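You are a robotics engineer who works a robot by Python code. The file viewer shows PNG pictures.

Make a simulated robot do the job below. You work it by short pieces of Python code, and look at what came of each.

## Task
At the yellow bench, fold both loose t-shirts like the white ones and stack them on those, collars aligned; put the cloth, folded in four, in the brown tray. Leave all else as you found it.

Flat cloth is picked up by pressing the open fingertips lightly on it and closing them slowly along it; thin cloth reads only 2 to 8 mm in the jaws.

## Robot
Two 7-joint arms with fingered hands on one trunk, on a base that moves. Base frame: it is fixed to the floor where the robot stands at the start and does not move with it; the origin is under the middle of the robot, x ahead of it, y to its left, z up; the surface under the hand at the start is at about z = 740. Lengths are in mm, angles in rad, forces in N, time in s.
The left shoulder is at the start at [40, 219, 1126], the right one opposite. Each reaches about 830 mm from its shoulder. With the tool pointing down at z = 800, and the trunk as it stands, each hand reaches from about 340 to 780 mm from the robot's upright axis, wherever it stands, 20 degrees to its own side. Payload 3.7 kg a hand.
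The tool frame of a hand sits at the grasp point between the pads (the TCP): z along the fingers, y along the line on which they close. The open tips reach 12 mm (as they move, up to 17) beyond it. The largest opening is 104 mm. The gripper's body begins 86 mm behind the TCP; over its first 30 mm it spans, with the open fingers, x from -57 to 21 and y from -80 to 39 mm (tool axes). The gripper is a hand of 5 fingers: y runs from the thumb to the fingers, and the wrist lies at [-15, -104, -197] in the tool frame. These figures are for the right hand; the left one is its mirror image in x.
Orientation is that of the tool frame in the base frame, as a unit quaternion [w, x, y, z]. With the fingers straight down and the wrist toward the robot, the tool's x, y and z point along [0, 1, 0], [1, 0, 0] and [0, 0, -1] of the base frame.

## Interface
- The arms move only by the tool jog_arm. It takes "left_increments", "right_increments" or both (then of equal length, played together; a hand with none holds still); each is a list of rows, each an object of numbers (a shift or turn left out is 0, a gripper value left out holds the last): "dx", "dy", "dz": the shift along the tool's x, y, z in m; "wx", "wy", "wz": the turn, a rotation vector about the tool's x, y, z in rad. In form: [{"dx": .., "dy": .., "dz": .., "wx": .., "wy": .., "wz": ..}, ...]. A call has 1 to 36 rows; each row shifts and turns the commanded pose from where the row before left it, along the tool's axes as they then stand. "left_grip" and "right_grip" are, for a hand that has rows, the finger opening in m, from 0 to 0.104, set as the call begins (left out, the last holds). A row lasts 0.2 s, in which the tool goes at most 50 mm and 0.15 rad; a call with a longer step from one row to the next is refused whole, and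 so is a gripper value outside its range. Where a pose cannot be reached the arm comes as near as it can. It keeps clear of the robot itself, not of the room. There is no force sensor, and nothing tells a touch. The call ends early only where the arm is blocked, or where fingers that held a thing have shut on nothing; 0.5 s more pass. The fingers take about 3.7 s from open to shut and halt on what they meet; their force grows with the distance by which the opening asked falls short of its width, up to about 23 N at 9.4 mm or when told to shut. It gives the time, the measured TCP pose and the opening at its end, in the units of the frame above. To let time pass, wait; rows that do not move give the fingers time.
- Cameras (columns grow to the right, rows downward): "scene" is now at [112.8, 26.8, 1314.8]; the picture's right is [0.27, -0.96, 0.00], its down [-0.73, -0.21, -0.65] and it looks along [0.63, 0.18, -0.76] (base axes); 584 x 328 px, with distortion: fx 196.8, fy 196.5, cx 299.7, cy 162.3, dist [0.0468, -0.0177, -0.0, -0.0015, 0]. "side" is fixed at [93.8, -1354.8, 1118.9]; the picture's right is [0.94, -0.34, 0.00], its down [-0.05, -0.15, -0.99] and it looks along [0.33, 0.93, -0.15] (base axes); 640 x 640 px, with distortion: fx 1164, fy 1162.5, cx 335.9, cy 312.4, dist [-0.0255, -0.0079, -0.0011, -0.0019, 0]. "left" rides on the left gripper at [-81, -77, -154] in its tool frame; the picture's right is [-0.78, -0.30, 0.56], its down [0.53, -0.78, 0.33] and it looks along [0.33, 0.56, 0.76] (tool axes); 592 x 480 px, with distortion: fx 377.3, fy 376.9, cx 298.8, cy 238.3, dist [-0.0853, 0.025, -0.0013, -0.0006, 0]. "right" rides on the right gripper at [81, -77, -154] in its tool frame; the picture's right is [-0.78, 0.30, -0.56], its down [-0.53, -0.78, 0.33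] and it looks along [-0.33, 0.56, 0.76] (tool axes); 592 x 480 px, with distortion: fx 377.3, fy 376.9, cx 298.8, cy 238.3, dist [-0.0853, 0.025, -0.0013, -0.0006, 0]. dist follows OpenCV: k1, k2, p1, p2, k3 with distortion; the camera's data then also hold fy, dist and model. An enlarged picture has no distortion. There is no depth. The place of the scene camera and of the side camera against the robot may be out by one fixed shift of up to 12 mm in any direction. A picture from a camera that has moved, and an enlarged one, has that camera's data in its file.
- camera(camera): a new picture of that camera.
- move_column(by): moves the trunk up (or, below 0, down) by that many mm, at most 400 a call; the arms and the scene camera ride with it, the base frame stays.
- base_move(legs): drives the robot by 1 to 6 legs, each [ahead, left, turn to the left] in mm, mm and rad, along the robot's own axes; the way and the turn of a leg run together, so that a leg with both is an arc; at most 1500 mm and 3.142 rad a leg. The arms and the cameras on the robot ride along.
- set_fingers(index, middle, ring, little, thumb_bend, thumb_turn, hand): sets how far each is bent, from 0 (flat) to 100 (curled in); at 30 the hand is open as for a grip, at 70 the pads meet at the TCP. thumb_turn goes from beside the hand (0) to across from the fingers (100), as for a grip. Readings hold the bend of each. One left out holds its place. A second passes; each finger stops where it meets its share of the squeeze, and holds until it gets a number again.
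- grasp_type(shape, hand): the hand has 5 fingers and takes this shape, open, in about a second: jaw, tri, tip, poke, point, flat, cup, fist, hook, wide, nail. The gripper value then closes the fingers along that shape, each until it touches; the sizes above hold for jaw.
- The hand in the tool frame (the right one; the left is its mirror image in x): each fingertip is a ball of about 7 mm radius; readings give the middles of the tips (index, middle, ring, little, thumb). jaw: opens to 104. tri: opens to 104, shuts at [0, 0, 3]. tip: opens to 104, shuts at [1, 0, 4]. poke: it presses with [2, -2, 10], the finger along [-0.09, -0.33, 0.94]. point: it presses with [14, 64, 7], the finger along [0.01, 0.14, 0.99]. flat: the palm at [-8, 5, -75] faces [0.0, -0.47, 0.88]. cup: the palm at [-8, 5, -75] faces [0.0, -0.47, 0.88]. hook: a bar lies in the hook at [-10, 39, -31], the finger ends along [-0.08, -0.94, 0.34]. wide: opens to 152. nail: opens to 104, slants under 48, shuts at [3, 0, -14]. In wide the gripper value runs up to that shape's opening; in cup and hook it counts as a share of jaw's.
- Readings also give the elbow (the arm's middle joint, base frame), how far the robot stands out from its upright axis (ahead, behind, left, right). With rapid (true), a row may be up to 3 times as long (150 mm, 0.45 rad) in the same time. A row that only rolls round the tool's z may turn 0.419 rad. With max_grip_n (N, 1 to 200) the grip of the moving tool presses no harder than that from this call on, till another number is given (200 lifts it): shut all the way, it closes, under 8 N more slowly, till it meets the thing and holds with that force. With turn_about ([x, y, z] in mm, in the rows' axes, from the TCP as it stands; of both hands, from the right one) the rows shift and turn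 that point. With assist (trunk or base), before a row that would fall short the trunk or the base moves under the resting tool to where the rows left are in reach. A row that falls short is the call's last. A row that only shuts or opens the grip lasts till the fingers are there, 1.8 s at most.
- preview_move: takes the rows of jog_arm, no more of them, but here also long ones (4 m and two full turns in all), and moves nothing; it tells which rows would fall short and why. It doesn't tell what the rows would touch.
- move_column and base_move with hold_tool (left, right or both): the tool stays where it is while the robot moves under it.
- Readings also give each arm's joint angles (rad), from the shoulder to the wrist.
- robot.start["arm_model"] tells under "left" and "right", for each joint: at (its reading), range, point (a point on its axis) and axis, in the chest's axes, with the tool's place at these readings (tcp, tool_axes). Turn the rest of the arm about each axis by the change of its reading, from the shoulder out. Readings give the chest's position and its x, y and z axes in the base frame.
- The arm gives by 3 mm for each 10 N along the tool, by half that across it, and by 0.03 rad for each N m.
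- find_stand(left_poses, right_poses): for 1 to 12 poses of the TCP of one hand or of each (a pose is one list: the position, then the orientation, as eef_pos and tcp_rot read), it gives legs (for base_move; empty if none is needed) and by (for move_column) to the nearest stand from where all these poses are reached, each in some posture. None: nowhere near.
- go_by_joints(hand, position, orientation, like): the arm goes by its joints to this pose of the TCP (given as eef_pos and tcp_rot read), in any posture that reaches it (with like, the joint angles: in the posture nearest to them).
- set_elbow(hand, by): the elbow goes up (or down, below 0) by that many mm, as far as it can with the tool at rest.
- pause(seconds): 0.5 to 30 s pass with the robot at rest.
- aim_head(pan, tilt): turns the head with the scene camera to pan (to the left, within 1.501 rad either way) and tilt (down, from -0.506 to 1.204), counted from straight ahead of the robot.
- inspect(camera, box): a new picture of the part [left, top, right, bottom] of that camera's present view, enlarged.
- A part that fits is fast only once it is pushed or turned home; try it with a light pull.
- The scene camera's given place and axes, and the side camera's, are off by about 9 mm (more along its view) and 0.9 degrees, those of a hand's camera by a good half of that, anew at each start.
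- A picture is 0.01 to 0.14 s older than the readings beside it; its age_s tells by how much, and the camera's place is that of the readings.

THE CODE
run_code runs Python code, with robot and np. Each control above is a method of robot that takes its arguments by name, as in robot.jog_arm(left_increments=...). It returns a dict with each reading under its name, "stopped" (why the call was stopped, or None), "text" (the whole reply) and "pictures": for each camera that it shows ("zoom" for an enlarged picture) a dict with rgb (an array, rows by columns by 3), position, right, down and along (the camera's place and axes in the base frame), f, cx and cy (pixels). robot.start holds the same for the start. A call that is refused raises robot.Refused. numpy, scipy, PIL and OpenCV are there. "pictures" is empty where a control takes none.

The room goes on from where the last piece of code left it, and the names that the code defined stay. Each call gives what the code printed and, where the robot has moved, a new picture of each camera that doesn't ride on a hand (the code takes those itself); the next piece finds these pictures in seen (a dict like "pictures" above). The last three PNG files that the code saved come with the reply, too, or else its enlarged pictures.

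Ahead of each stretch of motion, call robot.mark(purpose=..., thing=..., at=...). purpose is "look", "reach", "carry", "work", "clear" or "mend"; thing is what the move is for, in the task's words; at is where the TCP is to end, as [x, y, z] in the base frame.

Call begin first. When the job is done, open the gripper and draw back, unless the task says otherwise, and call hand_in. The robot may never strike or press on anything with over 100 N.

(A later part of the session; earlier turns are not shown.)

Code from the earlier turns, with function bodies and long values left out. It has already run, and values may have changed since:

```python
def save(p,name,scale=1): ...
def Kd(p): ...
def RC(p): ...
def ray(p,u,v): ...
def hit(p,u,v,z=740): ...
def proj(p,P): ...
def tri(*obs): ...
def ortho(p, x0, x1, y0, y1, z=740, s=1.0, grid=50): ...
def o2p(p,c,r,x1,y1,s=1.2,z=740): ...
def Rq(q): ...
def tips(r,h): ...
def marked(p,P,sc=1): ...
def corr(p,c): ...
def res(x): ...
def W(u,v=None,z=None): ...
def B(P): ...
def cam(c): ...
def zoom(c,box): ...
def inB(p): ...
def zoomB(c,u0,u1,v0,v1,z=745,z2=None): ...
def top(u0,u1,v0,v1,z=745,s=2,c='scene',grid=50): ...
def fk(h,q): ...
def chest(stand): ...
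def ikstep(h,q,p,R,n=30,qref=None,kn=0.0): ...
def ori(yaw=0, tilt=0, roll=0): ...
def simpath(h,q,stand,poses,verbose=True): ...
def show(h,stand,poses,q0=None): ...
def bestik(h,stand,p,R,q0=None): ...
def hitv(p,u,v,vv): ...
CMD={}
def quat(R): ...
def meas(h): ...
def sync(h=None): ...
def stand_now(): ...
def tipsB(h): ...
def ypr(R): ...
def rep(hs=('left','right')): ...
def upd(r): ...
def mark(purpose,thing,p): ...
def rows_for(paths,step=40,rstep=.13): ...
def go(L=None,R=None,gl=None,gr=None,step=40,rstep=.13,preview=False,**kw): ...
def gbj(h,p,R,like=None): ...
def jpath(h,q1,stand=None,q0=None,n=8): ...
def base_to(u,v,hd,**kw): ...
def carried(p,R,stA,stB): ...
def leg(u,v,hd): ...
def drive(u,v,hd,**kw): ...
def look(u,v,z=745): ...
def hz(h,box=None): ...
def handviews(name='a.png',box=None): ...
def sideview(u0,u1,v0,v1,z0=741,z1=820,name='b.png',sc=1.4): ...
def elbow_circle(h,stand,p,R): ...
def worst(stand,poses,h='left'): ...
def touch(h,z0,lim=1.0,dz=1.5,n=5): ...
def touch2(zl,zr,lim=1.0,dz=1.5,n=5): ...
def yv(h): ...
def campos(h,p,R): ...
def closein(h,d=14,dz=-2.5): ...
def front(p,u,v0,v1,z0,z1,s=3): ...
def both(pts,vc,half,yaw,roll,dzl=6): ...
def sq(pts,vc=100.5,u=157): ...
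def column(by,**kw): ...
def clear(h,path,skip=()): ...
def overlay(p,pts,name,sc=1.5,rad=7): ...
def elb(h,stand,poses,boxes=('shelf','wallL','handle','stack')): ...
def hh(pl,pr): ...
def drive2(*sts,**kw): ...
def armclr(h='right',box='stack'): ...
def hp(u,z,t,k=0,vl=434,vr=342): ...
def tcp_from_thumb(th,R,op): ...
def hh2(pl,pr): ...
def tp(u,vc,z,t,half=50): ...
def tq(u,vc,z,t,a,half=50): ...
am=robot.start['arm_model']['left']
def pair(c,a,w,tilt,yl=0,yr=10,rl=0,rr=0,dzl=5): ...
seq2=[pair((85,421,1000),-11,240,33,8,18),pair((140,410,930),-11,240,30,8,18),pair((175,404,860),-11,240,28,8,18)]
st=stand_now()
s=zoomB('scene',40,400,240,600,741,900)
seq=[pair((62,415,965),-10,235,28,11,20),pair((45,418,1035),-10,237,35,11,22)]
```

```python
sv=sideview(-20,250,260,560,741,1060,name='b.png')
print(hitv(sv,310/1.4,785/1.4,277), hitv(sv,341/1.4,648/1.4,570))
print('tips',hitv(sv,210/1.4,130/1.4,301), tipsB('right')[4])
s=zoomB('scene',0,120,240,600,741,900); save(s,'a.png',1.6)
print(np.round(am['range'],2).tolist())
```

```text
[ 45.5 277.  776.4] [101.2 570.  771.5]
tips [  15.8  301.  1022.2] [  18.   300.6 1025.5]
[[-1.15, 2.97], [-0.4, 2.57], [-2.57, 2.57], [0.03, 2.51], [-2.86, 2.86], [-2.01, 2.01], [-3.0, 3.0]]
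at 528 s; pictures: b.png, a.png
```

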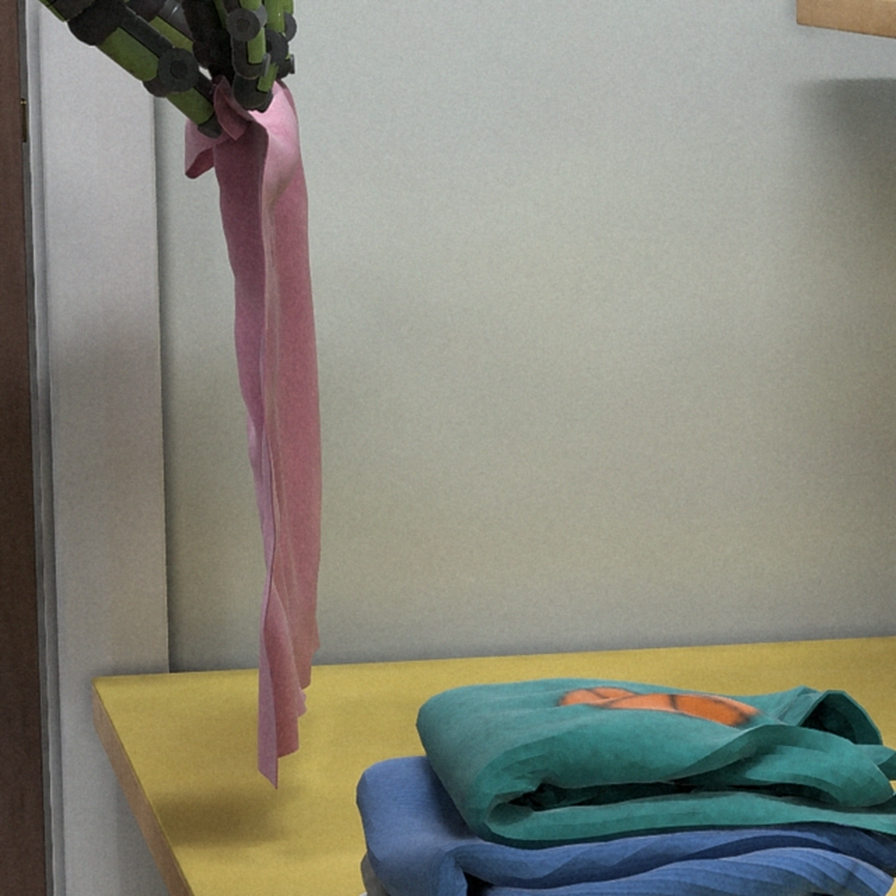

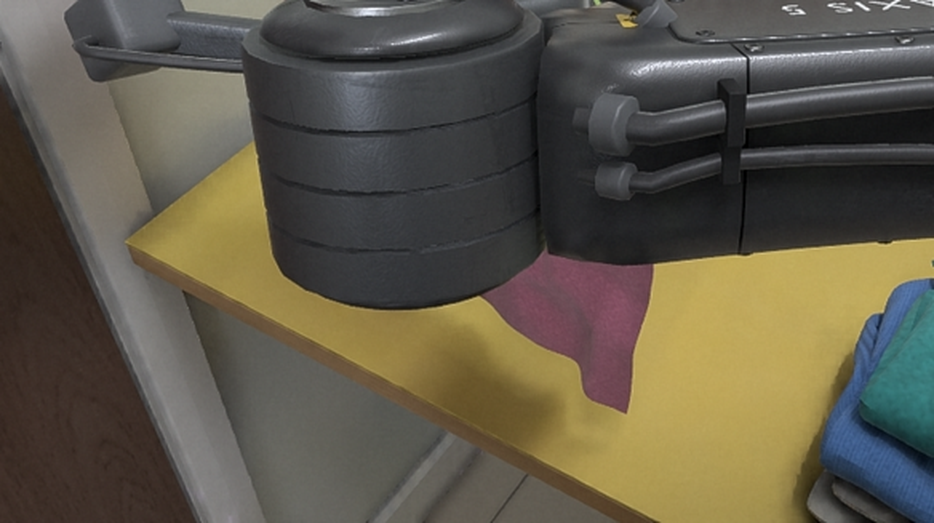

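```python
seq=[pair((52,417,1005),-10,237,34,11,22),pair((100,408,980),-10,237,32,10,22),pair((150,400,925),-10,237,29,9,20),pair((188,393,860),-10,237,26,8,18)]
st=stand_now()
print(worst(st,[s[0] for s in seq]))
assert clear('left',[s[0] for s in seq])>25 and clear('right',[s[1] for s in seq])>15
go(L=[s[0] for s in seq],R=[s[1] for s in seq],step=20,preview=True)
mark('work','pink cloth',seq[-1][0][0])
go(L=[s[0] for s in seq],R=[s[1] for s in seq],step=20)
rep(); print(armclr())
handviews('a.png')
sideview(0,300,260,560,741,900,name='b.png')
s=zoomB('scene',0,260,240,600,741,870); save(s,'c.png',1.6)
```

```text
[(575, 447), (562, 486), (533, 534), (489, 579)]
left clearance (57, 'handle', 2)
right clearance (72, 'stack', 3)
13 rows: every row is in reach
l [209.2 510.4 865.2] ypr [-2. 26.  0.] d [0.6 0.7 0.2] open 0.0 elb [-261.  490. 1044.] q [1.34, 0.45, -1.46, 0.82, 1.68, -0.34, -0.29]
r [166.4 276.4 861.3] ypr [ 8. 26. -0.] d [-1.   0.1  1.3] open 0.0 elb [  13.  -54. 1047.] q [1.38, 0.22, -1.69, 1.49, 0.28, -1.5, 1.73]
157
at 531 s; pictures: scene, side, a.png, b.png, c.png
```

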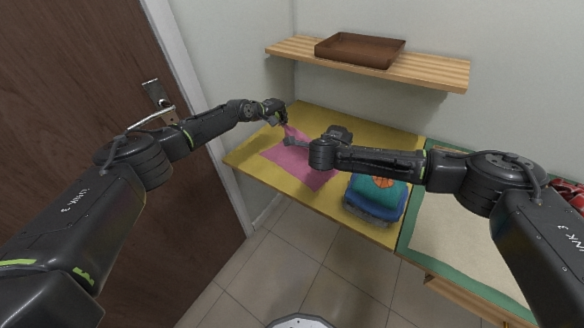

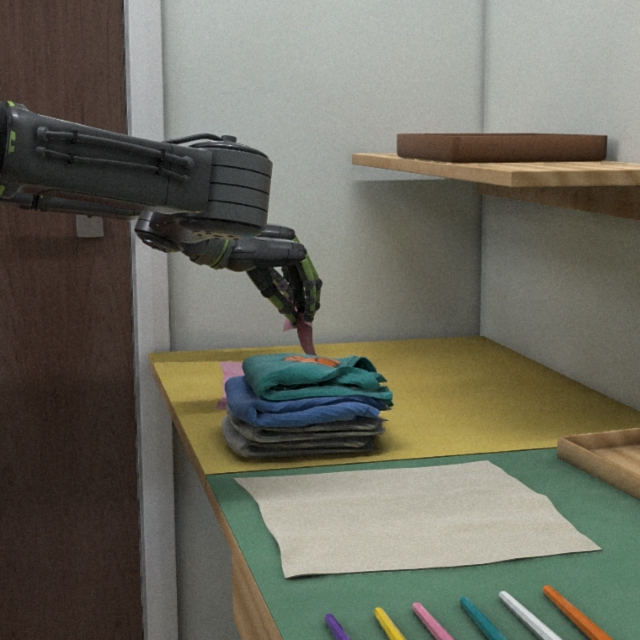

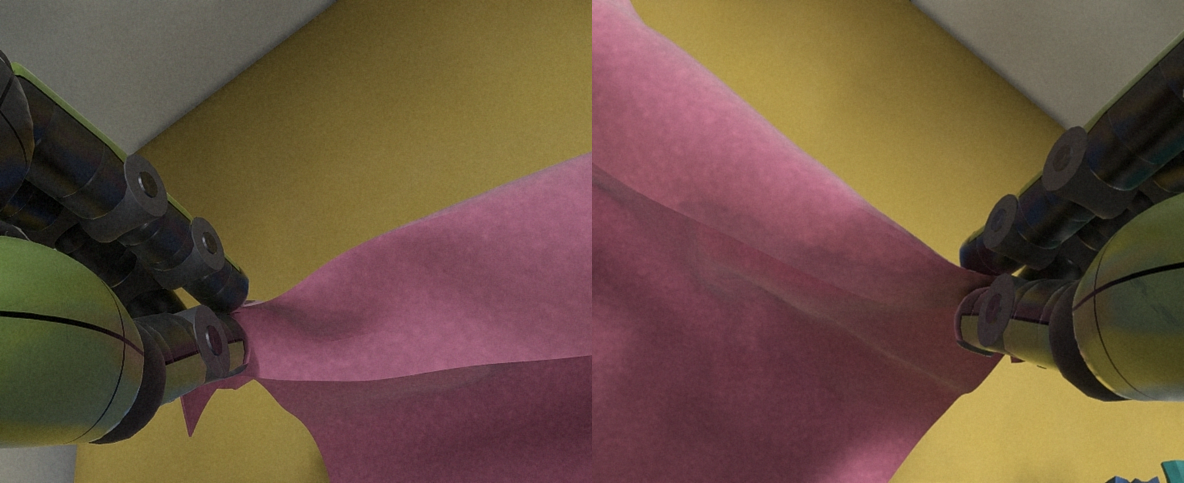

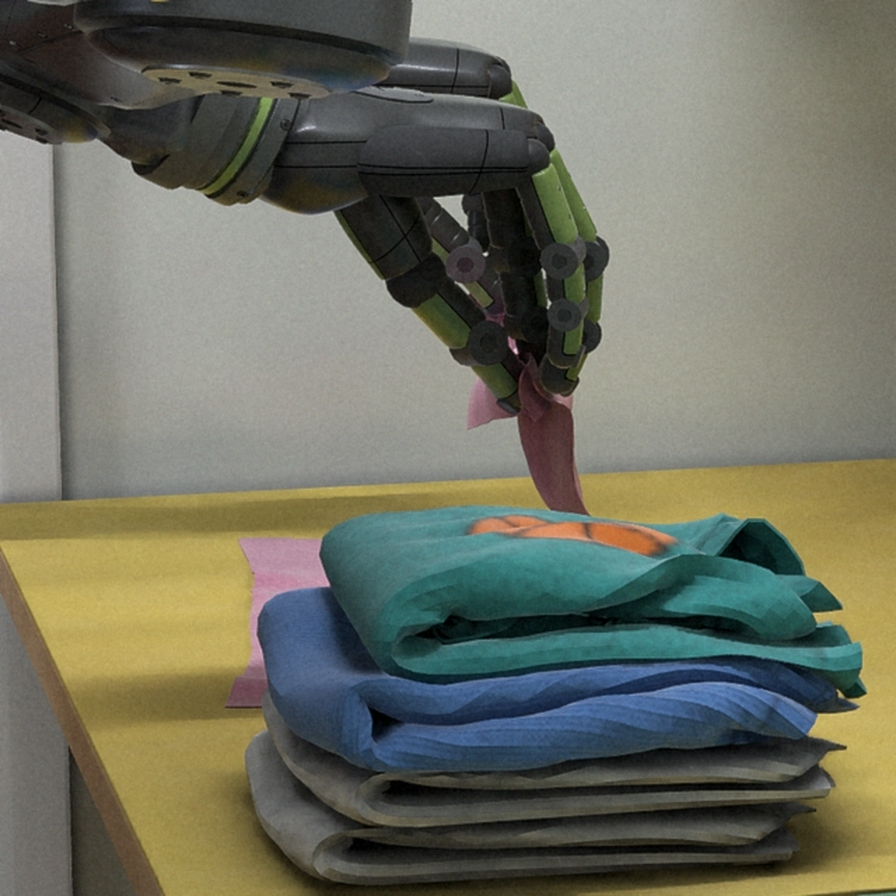

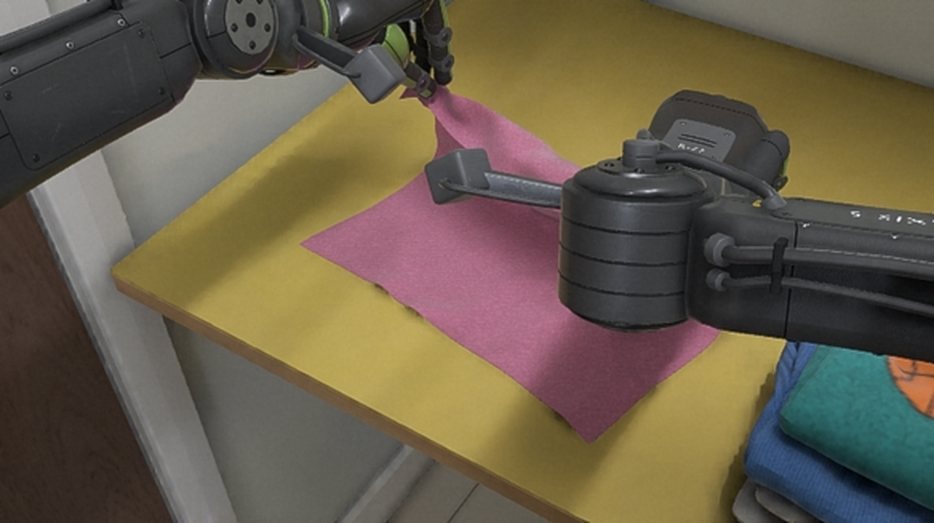

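```python
print(hit(s,301/1.6,244/1.6,742), hit(s,591/1.6,443/1.6,742))
sv=sideview(0,300,260,560,741,900,name='b.png')
print(hit(sv,239/1.4,539/1.4,742), hit(sv,226/1.4,706/1.4,742))
o=ortho(s,-20,280,200,640,z=742,s=2.2,grid=20)
pl=inB(cam('left')); pr=inB(cam('right'))
o1=ortho(pl,-20,280,200,640,z=747,s=2,grid=50); o2=ortho(pr,-20,280,200,640,z=742,s=2,grid=50)
save(o,'a.png'); save(np.hstack([o1,o2]),'b.png')
print(tipsB('left'),tipsB('right'))
```

```text
[100.3 571.5 742. ] [ 52.2 278.3 742. ]
[100.5 574.8 742. ] [ 51.8 280.7 742. ]
[[215.6 502.7 863.4]
 [213.2 521.2 863.1]
 [211.4 537.7 863.8]
 [205.7 553.  876.2]
 [203.8 510.4 857.8]] [[171.9 283.6 858.8]
 [173.9 267.1 858.3]
 [170.4 249.2 860.9]
 [168.1 232.8 873.1]
 [161.1 275.3 852.9]]
at 531 s; pictures: a.png, b.png
```

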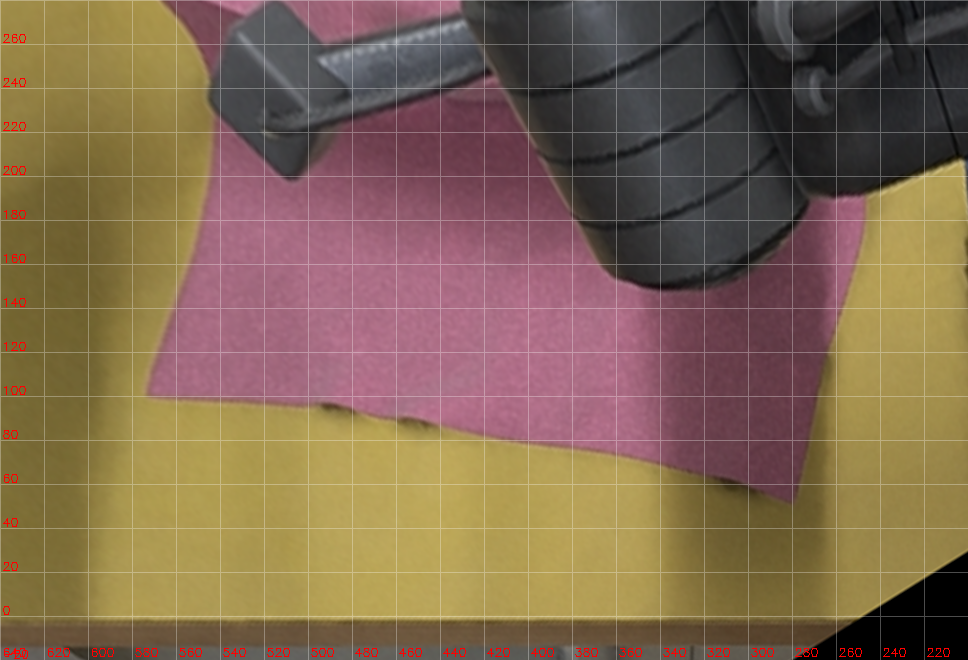

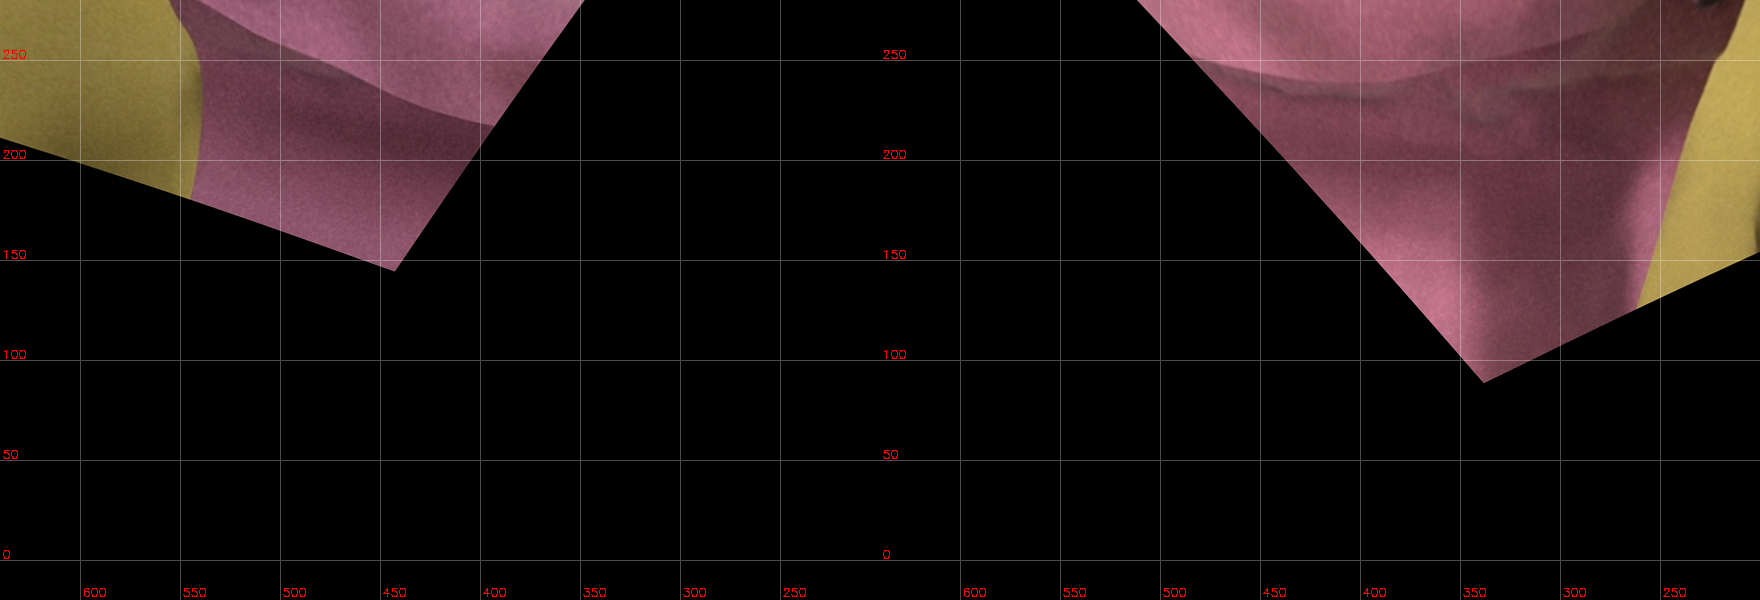

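```python
dvec=np.array([0.97,-0.24,0]); L0=np.array([100-5.4,572-33,0.]); R0=np.array([52+3.8,279+24,0.])
def f1(d,h,t,yl=-4,yr=6):
    return (L0+d*dvec+[0,0,757+h],ori(yl,t,0)),(R0+d*dvec+[0,0,752+h],ori(yr,t,0))
seq=[f1(88,80,18),f1(58,48,8)]
print([np.round(x[0]) for x in seq[-1]], np.linalg.norm(seq[-1][0][0]-seq[-1][1][0]))
assert clear('left',[s[0] for s in seq])>25 and clear('right',[s[1] for s in seq])>15
mark('work','pink cloth',f1(38,6,0)[0][0])
go(L=[s[0] for s in seq],R=[s[1] for s in seq],step=16)
rep(); print(armclr())
handviews('a.png')
sideview(20,260,260,560,741,860,name='b.png')
s=zoomB('scene',20,260,240,600,741,810); save(s,'c.png',1.6)
```

```text
[array([151., 525., 805.]), array([112., 289., 800.])] 239.2204840727483
left clearance (70, 'handle', 1)
right clearance (53, 'stack', 1)
l [150.6 525.9 806.1] ypr [-4.  8. -0.] d [-0.3  0.9  1.1] open 0.0 elb [-263.  494. 1048.] q [1.35, 0.47, -1.56, 0.77, 1.73, -0.6, -0.33]
r [111.4 289.9 800.6] ypr [ 6.  8. -0.] d [-0.7  0.8  0.6] open 0.0 elb [  -1.  -31. 1022.] q [1.29, 0.14, -1.6, 1.39, 0.52, -1.51, 1.67]
152
at 533 s; pictures: scene, side, a.png, b.png, c.png
```

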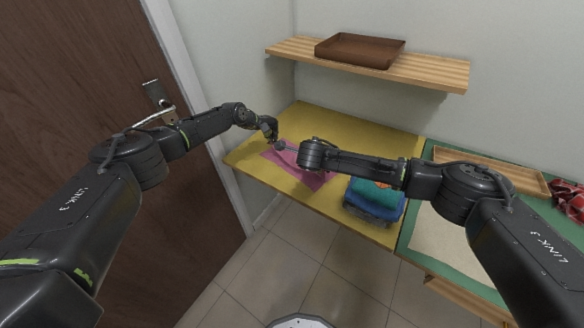

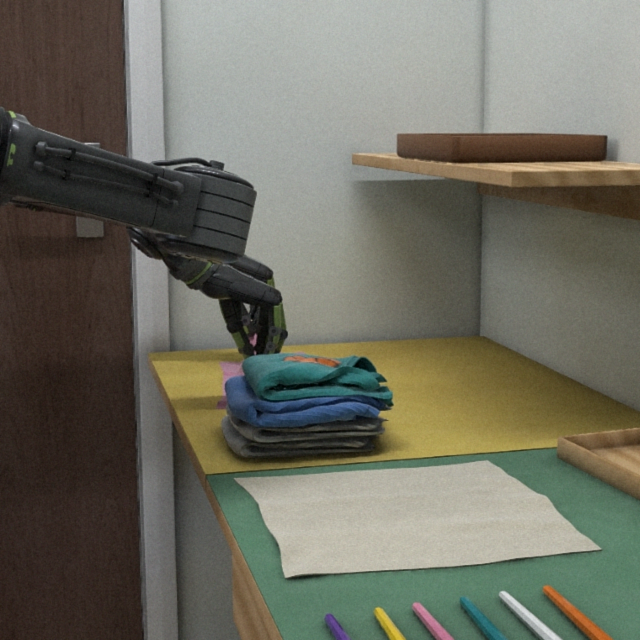

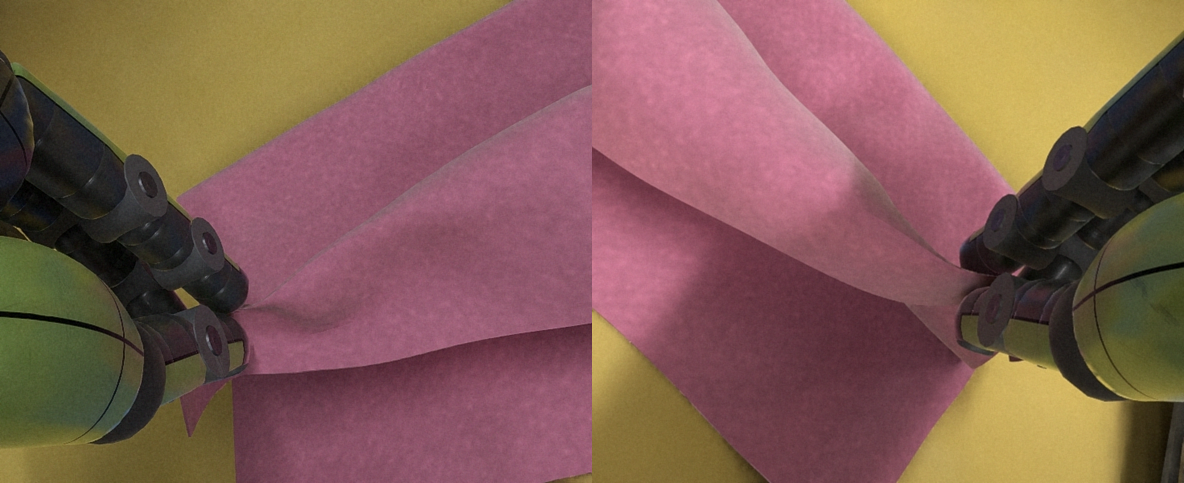

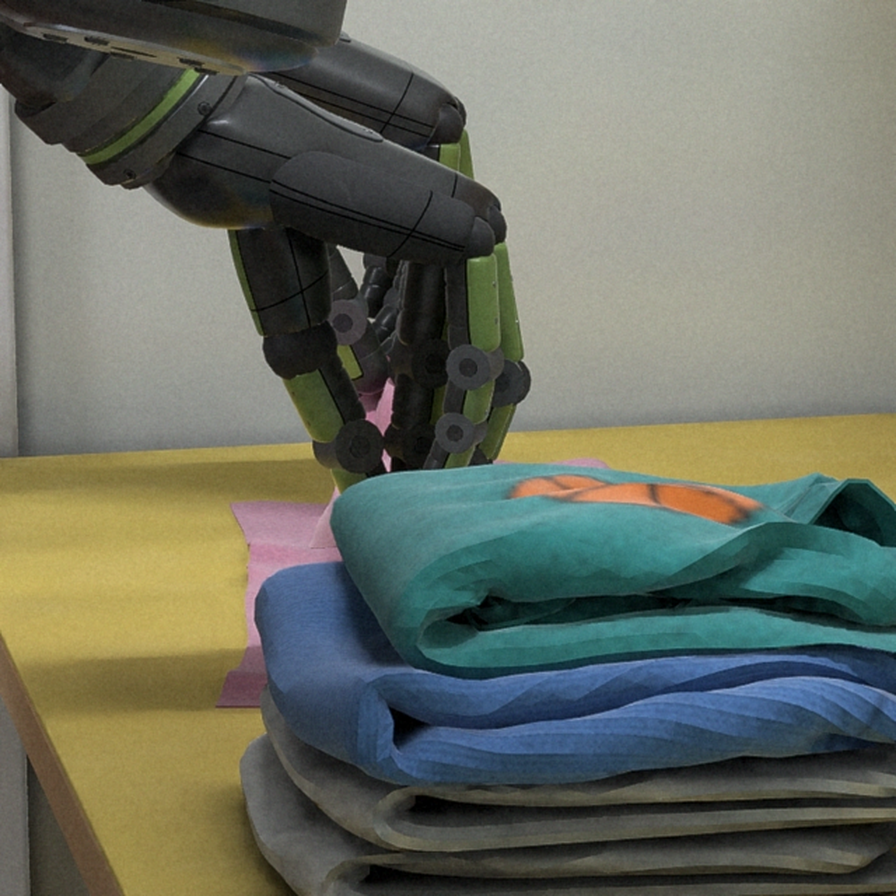

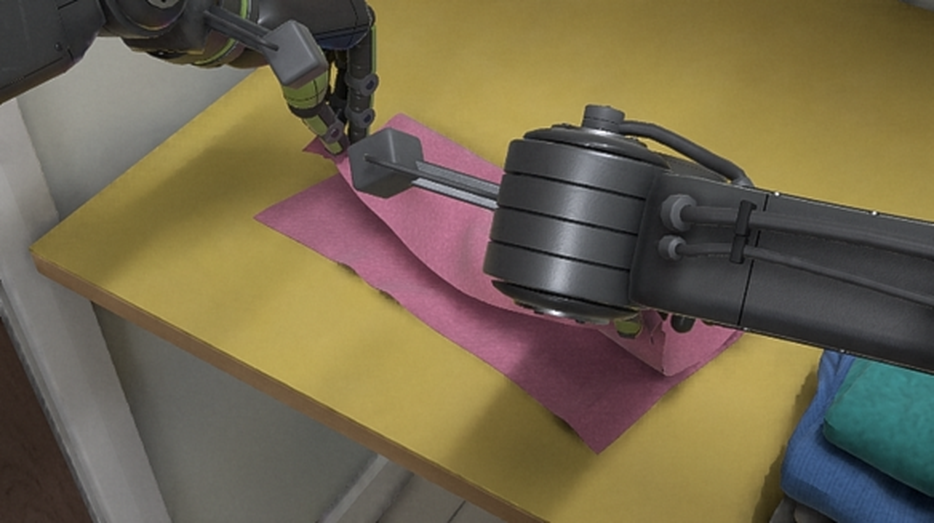

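```python
L0=np.array([100-5.2,572-31,0.]); R0=np.array([52+2.4,279+15,0.])
seq=[f1(56,46,4,-8,10)]
print([np.round(x[0]) for x in seq[-1]], np.linalg.norm(seq[-1][0][0]-seq[-1][1][0]))
assert clear('right',[s[1] for s in seq])>15
go(L=[s[0] for s in seq],R=[s[1] for s in seq],step=4)
rep()
handviews('a.png')
s=zoomB('scene',20,260,240,600,741,810); save(s,'c.png',1.6)
```

```text
[array([149., 528., 803.]), array([109., 281., 798.])] 250.33209941995048
right clearance (46, 'stack', 0)
l [149.8 527.2 804.2] ypr [-8.  4.  0.] d [ 0.7 -0.4  1.2] open 0.0 elb [-247.  476. 1047.] q [1.36, 0.39, -1.5, 0.61, 1.81, -0.74, -0.53]
r [108.8 280.2 798.6] ypr [10.  4. -0.] d [ 0.1 -0.4  0.6] open 0.0 elb [   6.  -48. 1026.] q [1.3, 0.19, -1.59, 1.43, 0.6, -1.45, 1.59]
at 534 s; pictures: scene, side, a.png, c.png
```

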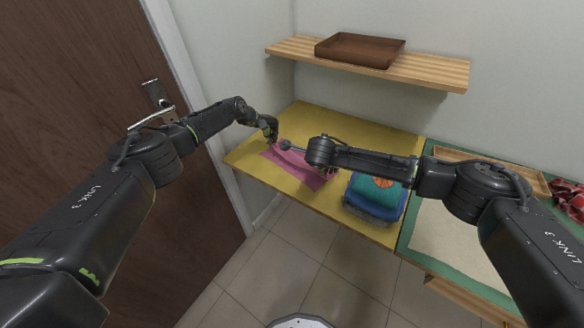

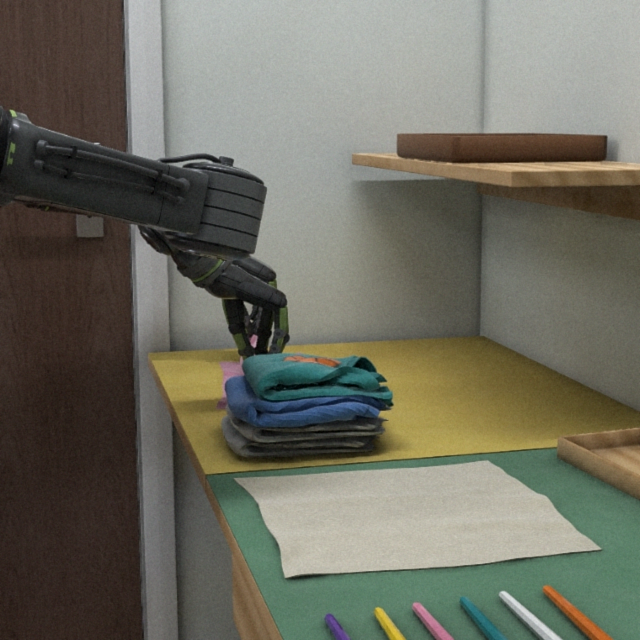

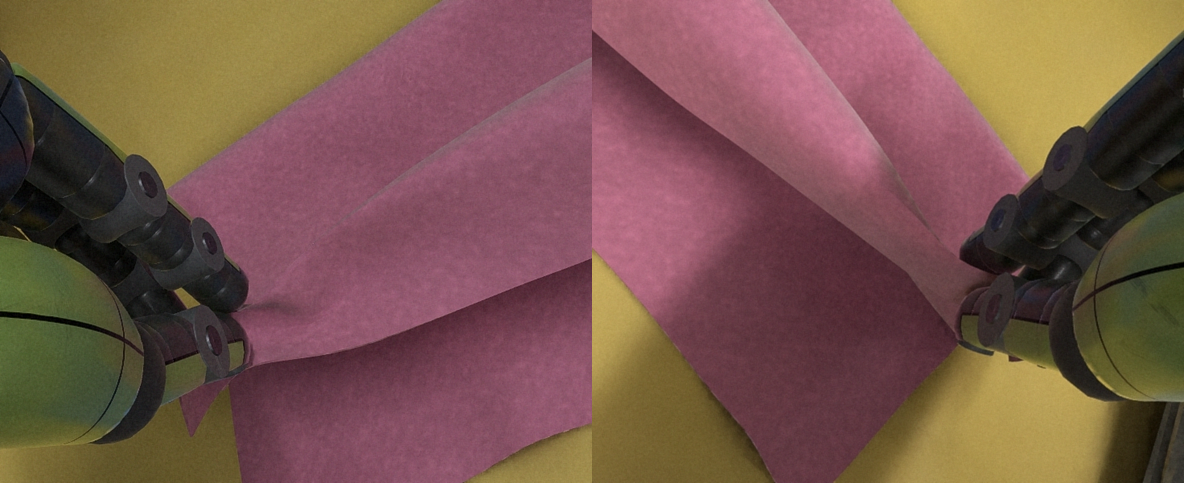

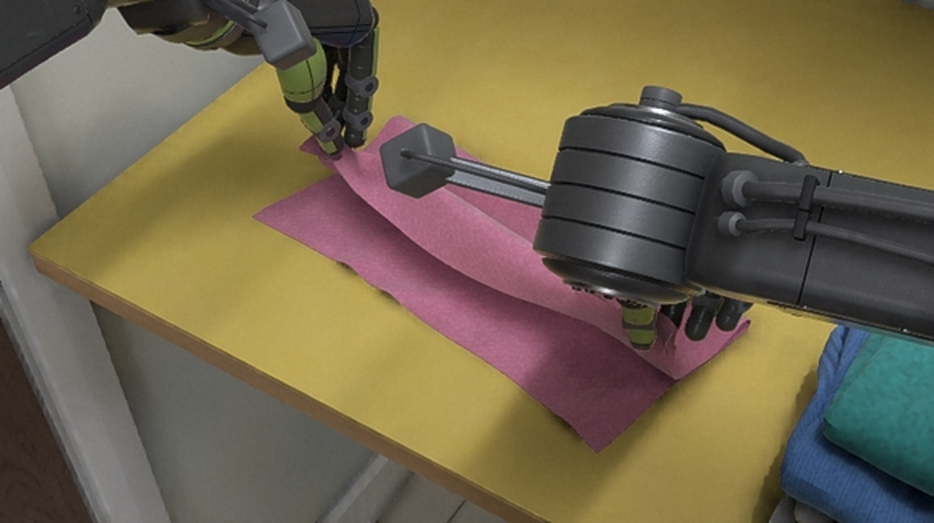

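```python
z1=zoomB('scene',70,150,250,330,741,810); save(z1,'a.png',1.5)
pl=inB(cam('left')); pr=inB(cam('right'))
save(np.hstack([pl['rgb'],pr['rgb']]),'b.png',1.4)
print(z1['position'],pl['position'],pr['position'])
```

```text
[-314.7  102.6 1303.3] [ 57.1 461.1 949.7] [  6.9 342.3 942.7]
at 534 s; pictures: a.png, b.png
```

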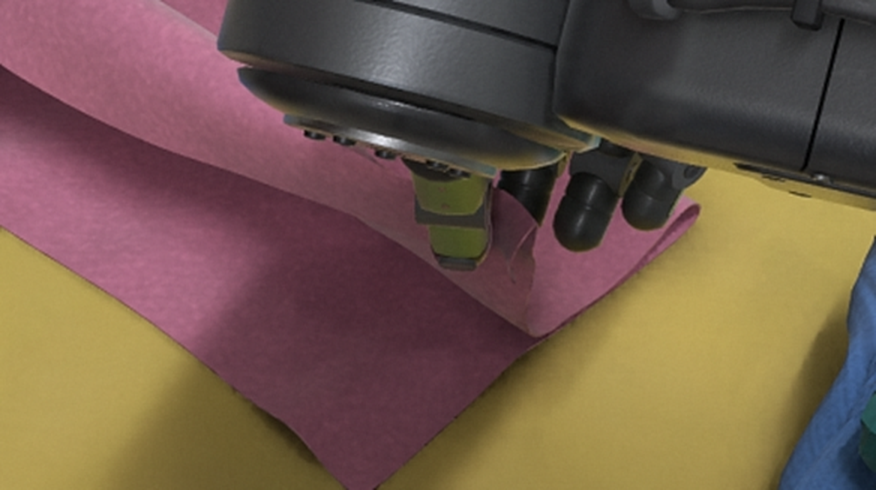

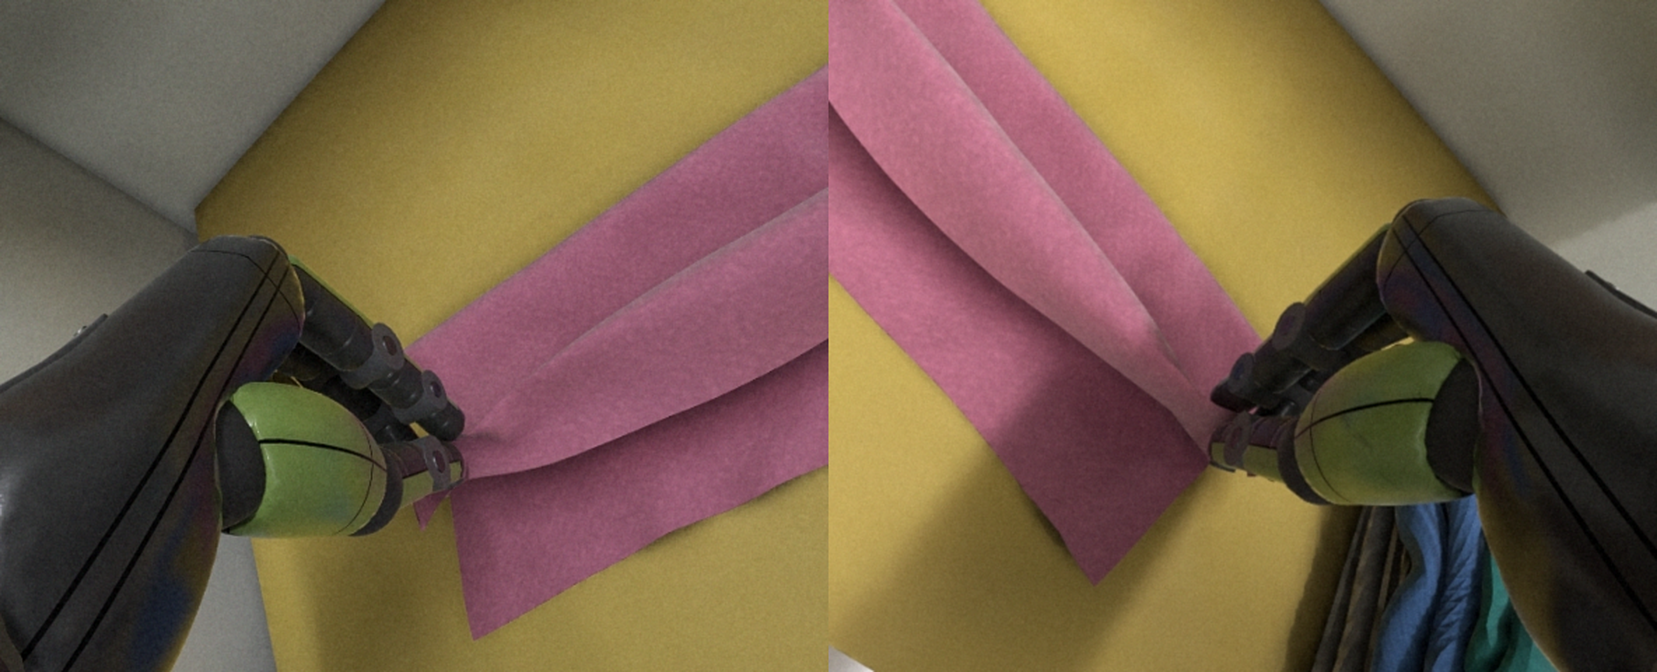

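```python
print('crease L',hit(s,400/1.6,116/1.6,752), hit(pl,412/1.4,348/1.4,757))
print('crease R',hit(s,750/1.6,320/1.6,750), hit(z1,698/1.5,207/1.5,750))
print('low L',hit(s,253/1.6,216/1.6,742), hit(pl,474/1.4,639/1.4,747))
print('low R',hit(s,597/1.6,452/1.6,742), hit(pr,1096/1.4-592,585/1.4,742))
print('bulge R',tri((z1,535/1.5,337/1.5),(pr,1207/1.4-592,459/1.4)))
print('kink',tri((z1,355/1.5,215/1.5),(pr,1168/1.4-592,410/1.4)))
print('corner L',tri((s,300/1.6,147/1.6),(pl,423/1.4,529/1.4)))
print('corner R tip',tri((z1,511/1.5,283/1.5),(pr,1248/1.4-592,476/1.4)))
o1=ortho(pl,20,280,220,620,z=752,s=2,grid=20); o2=ortho(pr,20,280,220,620,z=747,s=2,grid=20)
save(np.hstack([o1,o2]),'b.png')
save(ortho(s,20,280,220,620,z=747,s=2,grid=20),'a.png')
```

```text
crease L [230.  542.7 752. ] [226.2 532.6 757. ]
crease R [181.4 245.2 750. ] [180.6 244.9 750. ]
low L [ 99.7 572.6 742. ] [ 99.5 570.1 747. ]
low R [ 51.7 279.3 742. ] [ 49.8 280.2 742. ]
bulge R (array([120.7, 265.2, 741.2]), [np.float64(1.5445339207947186), np.float64(1.5445339207947517)])
kink (array([ 93.9, 306.4, 793.9]), [np.float64(0.5016224161502952), np.float64(0.501622416150288)])
corner L (array([128. , 546.1, 794.1]), [np.float64(0.07894068605223836), np.float64(0.07894068605228007)])
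corner R tip (array([100.2, 265.2, 785.3]), [np.float64(0.4549165986722487), np.float64(0.45491659867222395)])
at 534 s; pictures: b.png, a.png
```

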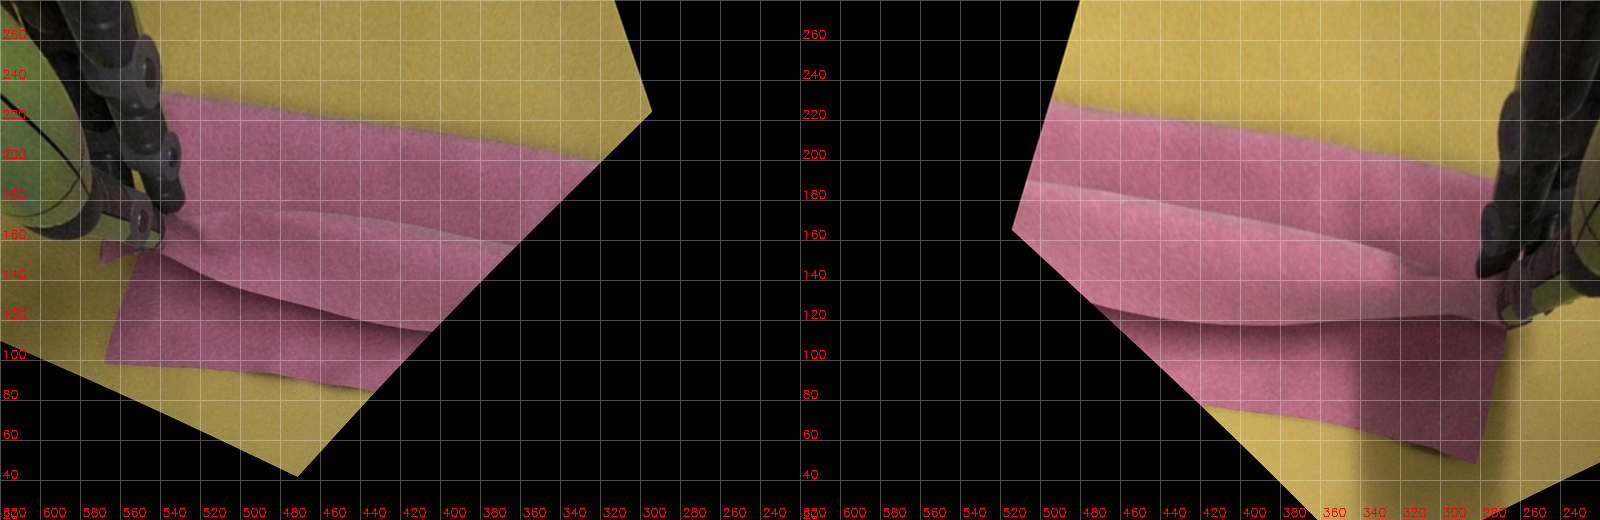

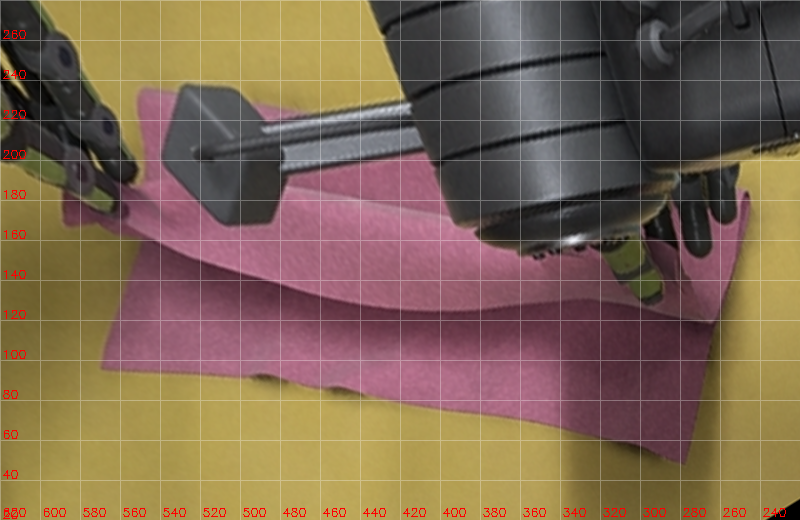

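```python
L0=np.array([100-5.2,572-31,0.]); R0=np.array([52+2.6,279+16,0.])
st0=stand_now(); st1=(st0[0]+102*0.97,st0[1]-102*0.24,st0[2],st0[3])
A=f1(88,80,14,-8,10)
path=[carried(*A[1],st0,tuple(np.array(st0)*(1-t)+np.array(st1)*t)) for t in (0,.33,.66,1)]
assert clear('right',[CMD['right'][:2]]+path)>15
back=[f1(135,72,12,-8,10),f1(85,55,8,-8,10),f1(50,36,3,-8,10),f1(40,5,0,-8,10)]
print(worst(st1,[b[0] for b in back]), elb('left',st1,[b[0] for b in back]), worst(st1,[b[1] for b in back],h='right'))
print(clear('right',[path[-1]]+[b[1] for b in back]), clear('left',[carried(*A[0],st0,st1)]+[b[0] for b in back]))
mark('work','pink cloth',carried(*A[0],st0,st1)[0])
go(L=[A[0]],R=[A[1]],step=18)
drive(*st1[:3])
rep()
s=zoomB('scene',20,320,220,600,741,850); save(s,'c.png',1.6)
sideview(60,340,260,560,741,880,name='b.png')
pl=inB(cam('left')); pr=inB(cam('right'))
save(np.hstack([pl['rgb'],pr['rgb']]),'a.png',1.2)
```

```text
right clearance (38, 'stack', 4)
[(499, 560), (520, 539), (527, 531), (522, 538)] [('handle', 151, 560), ('handle', 132, 539), ('handle', 127, 531), ('handle', 129, 538)] [(155, 465), (152, 462), (151, 467), (153, 478)]
right clearance (31, 'bench', 4)
left clearance (36, 'bench', 4)
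31 36
stand [-307.    25.    24.5 1109.2] None [780.0, 370.0, 390.0, 330.0]
l [287.3 496.3 838.1] ypr [-8. 14. -0.] d [0. 0. 0.] open 0.0 elb [-141.  454. 1046.] q [1.35, 0.39, -1.4, 0.63, 1.84, -0.64, -0.6]
r [244.6 250.9 833.2] ypr [10. 14.  0.] d [0. 0. 0.] open 0.0 elb [ 118.  -82. 1039.] q [1.34, 0.24, -1.62, 1.49, 0.46, -1.47, 1.63]
at 537 s; pictures: scene, side, c.png, b.png, a.png
```

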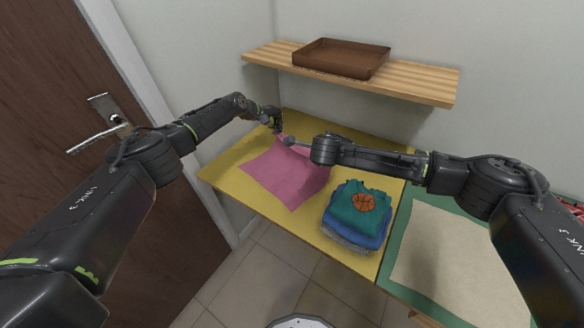

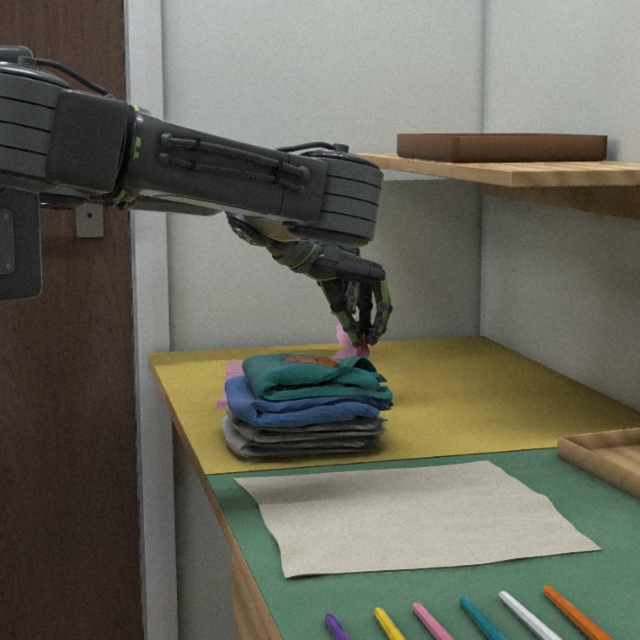

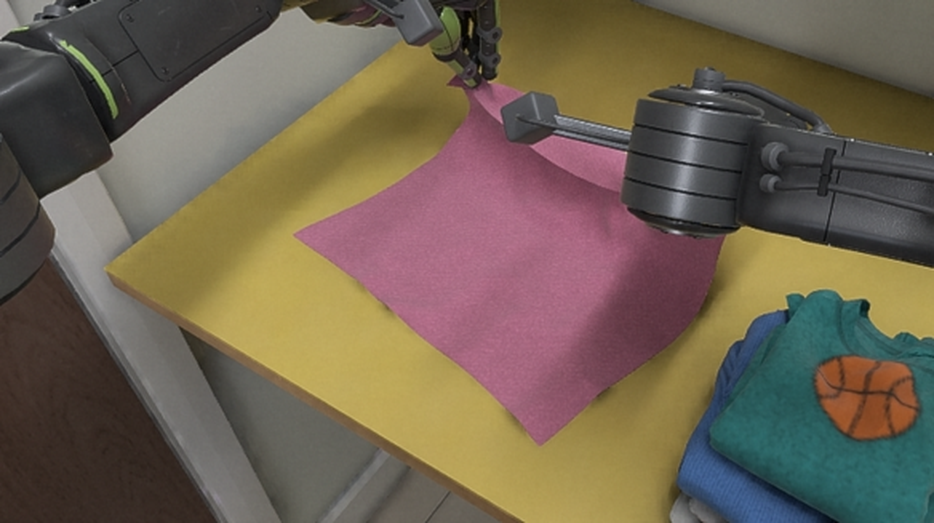

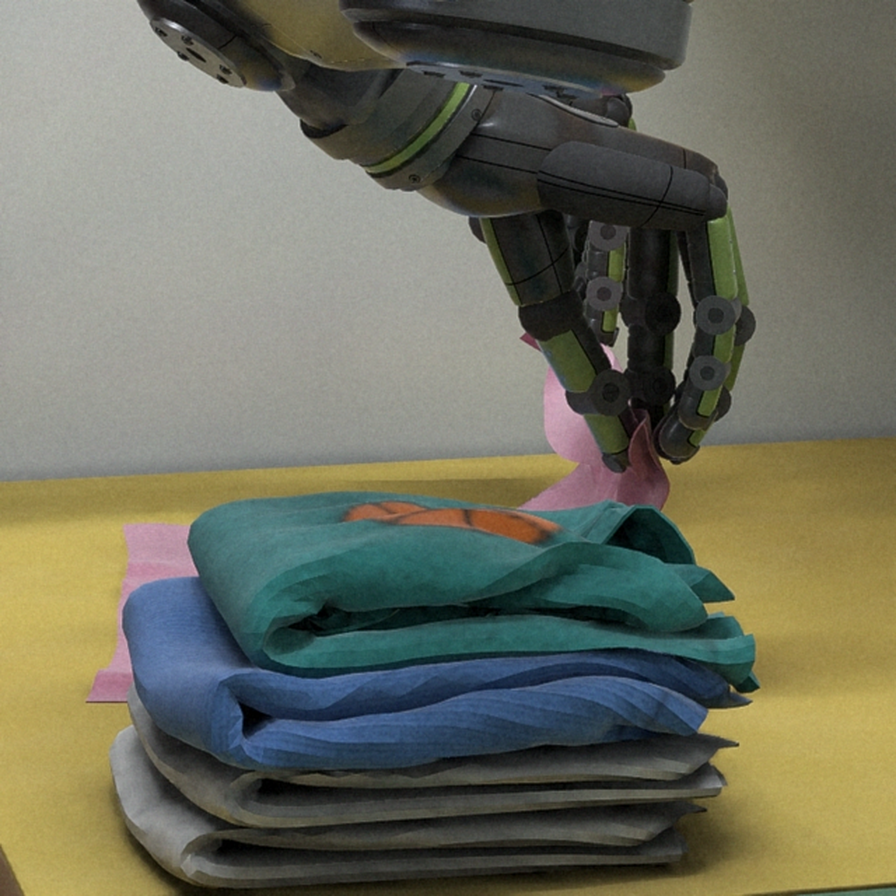

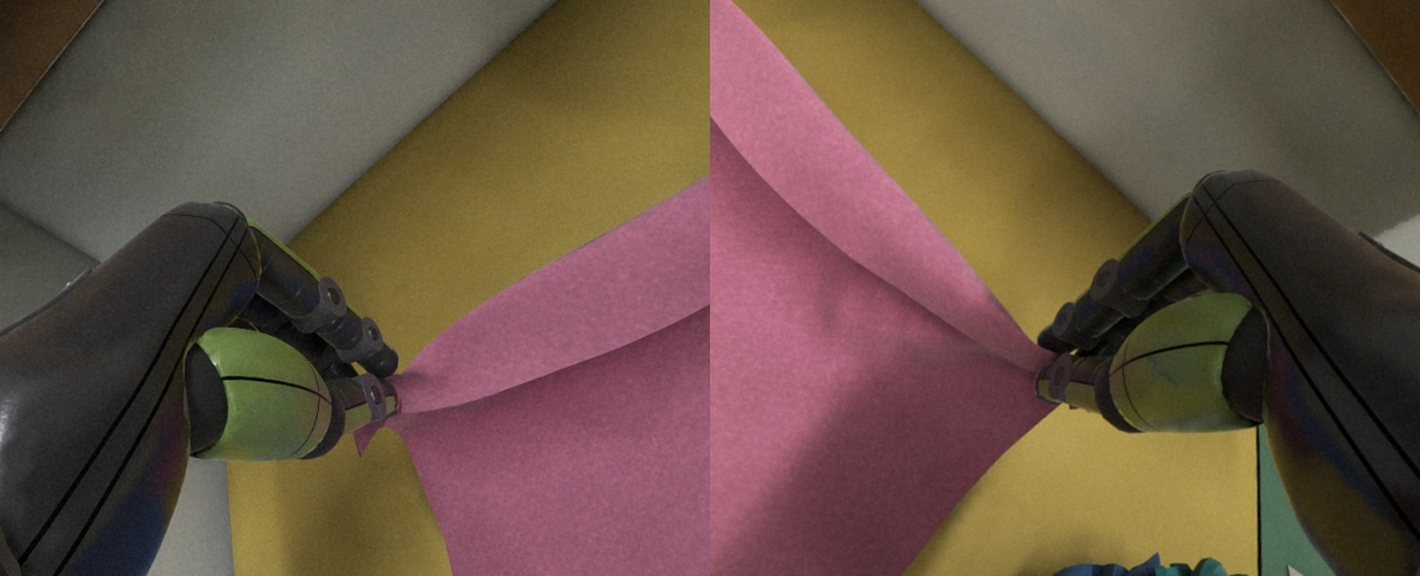

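```python
print('low L',hit(s,292/1.6,235/1.6,742),'low R',hit(s,540/1.6,445/1.6,742))
back=[f1(150,72,12,-8,10),f1(105,62,8,-8,10),f1(70,48,5,-8,10)]
mark('work','pink cloth',f1(38,5,0)[0][0])
go(L=[b[0] for b in back],R=[b[1] for b in back],step=20)
rep()
s=zoomB('scene',20,280,220,600,741,810); save(s,'c.png',1.6)
pl=inB(cam('left')); pr=inB(cam('right'))
o1=ortho(pl,20,280,220,620,z=752,s=2,grid=20); o2=ortho(pr,20,280,220,620,z=747,s=2,grid=20)
save(np.hstack([o1,o2]),'b.png')
save(ortho(s,20,280,220,620,z=747,s=2,grid=20),'a.png')
```

```text
low L [107.4 574.2 742. ] low R [ 50.7 280.1 742. ]
l [162.2 524.5 805.8] ypr [-8.  5. -0.] d [-0.5  0.3  0.8] open 0.0 elb [-242.  527. 1059.] q [1.35, 0.79, -1.58, 1.19, 1.67, -0.64, -0.26]
r [122.2 278.9 800.3] ypr [10.  5. -0.] d [-0.3  0.7  0.3] open 0.0 elb [  93.  -37. 1010.] q [1.25, 0.08, -1.6, 1.58, 0.53, -1.67, 1.76]
at 540 s; pictures: scene, side, c.png, b.png, a.png
```

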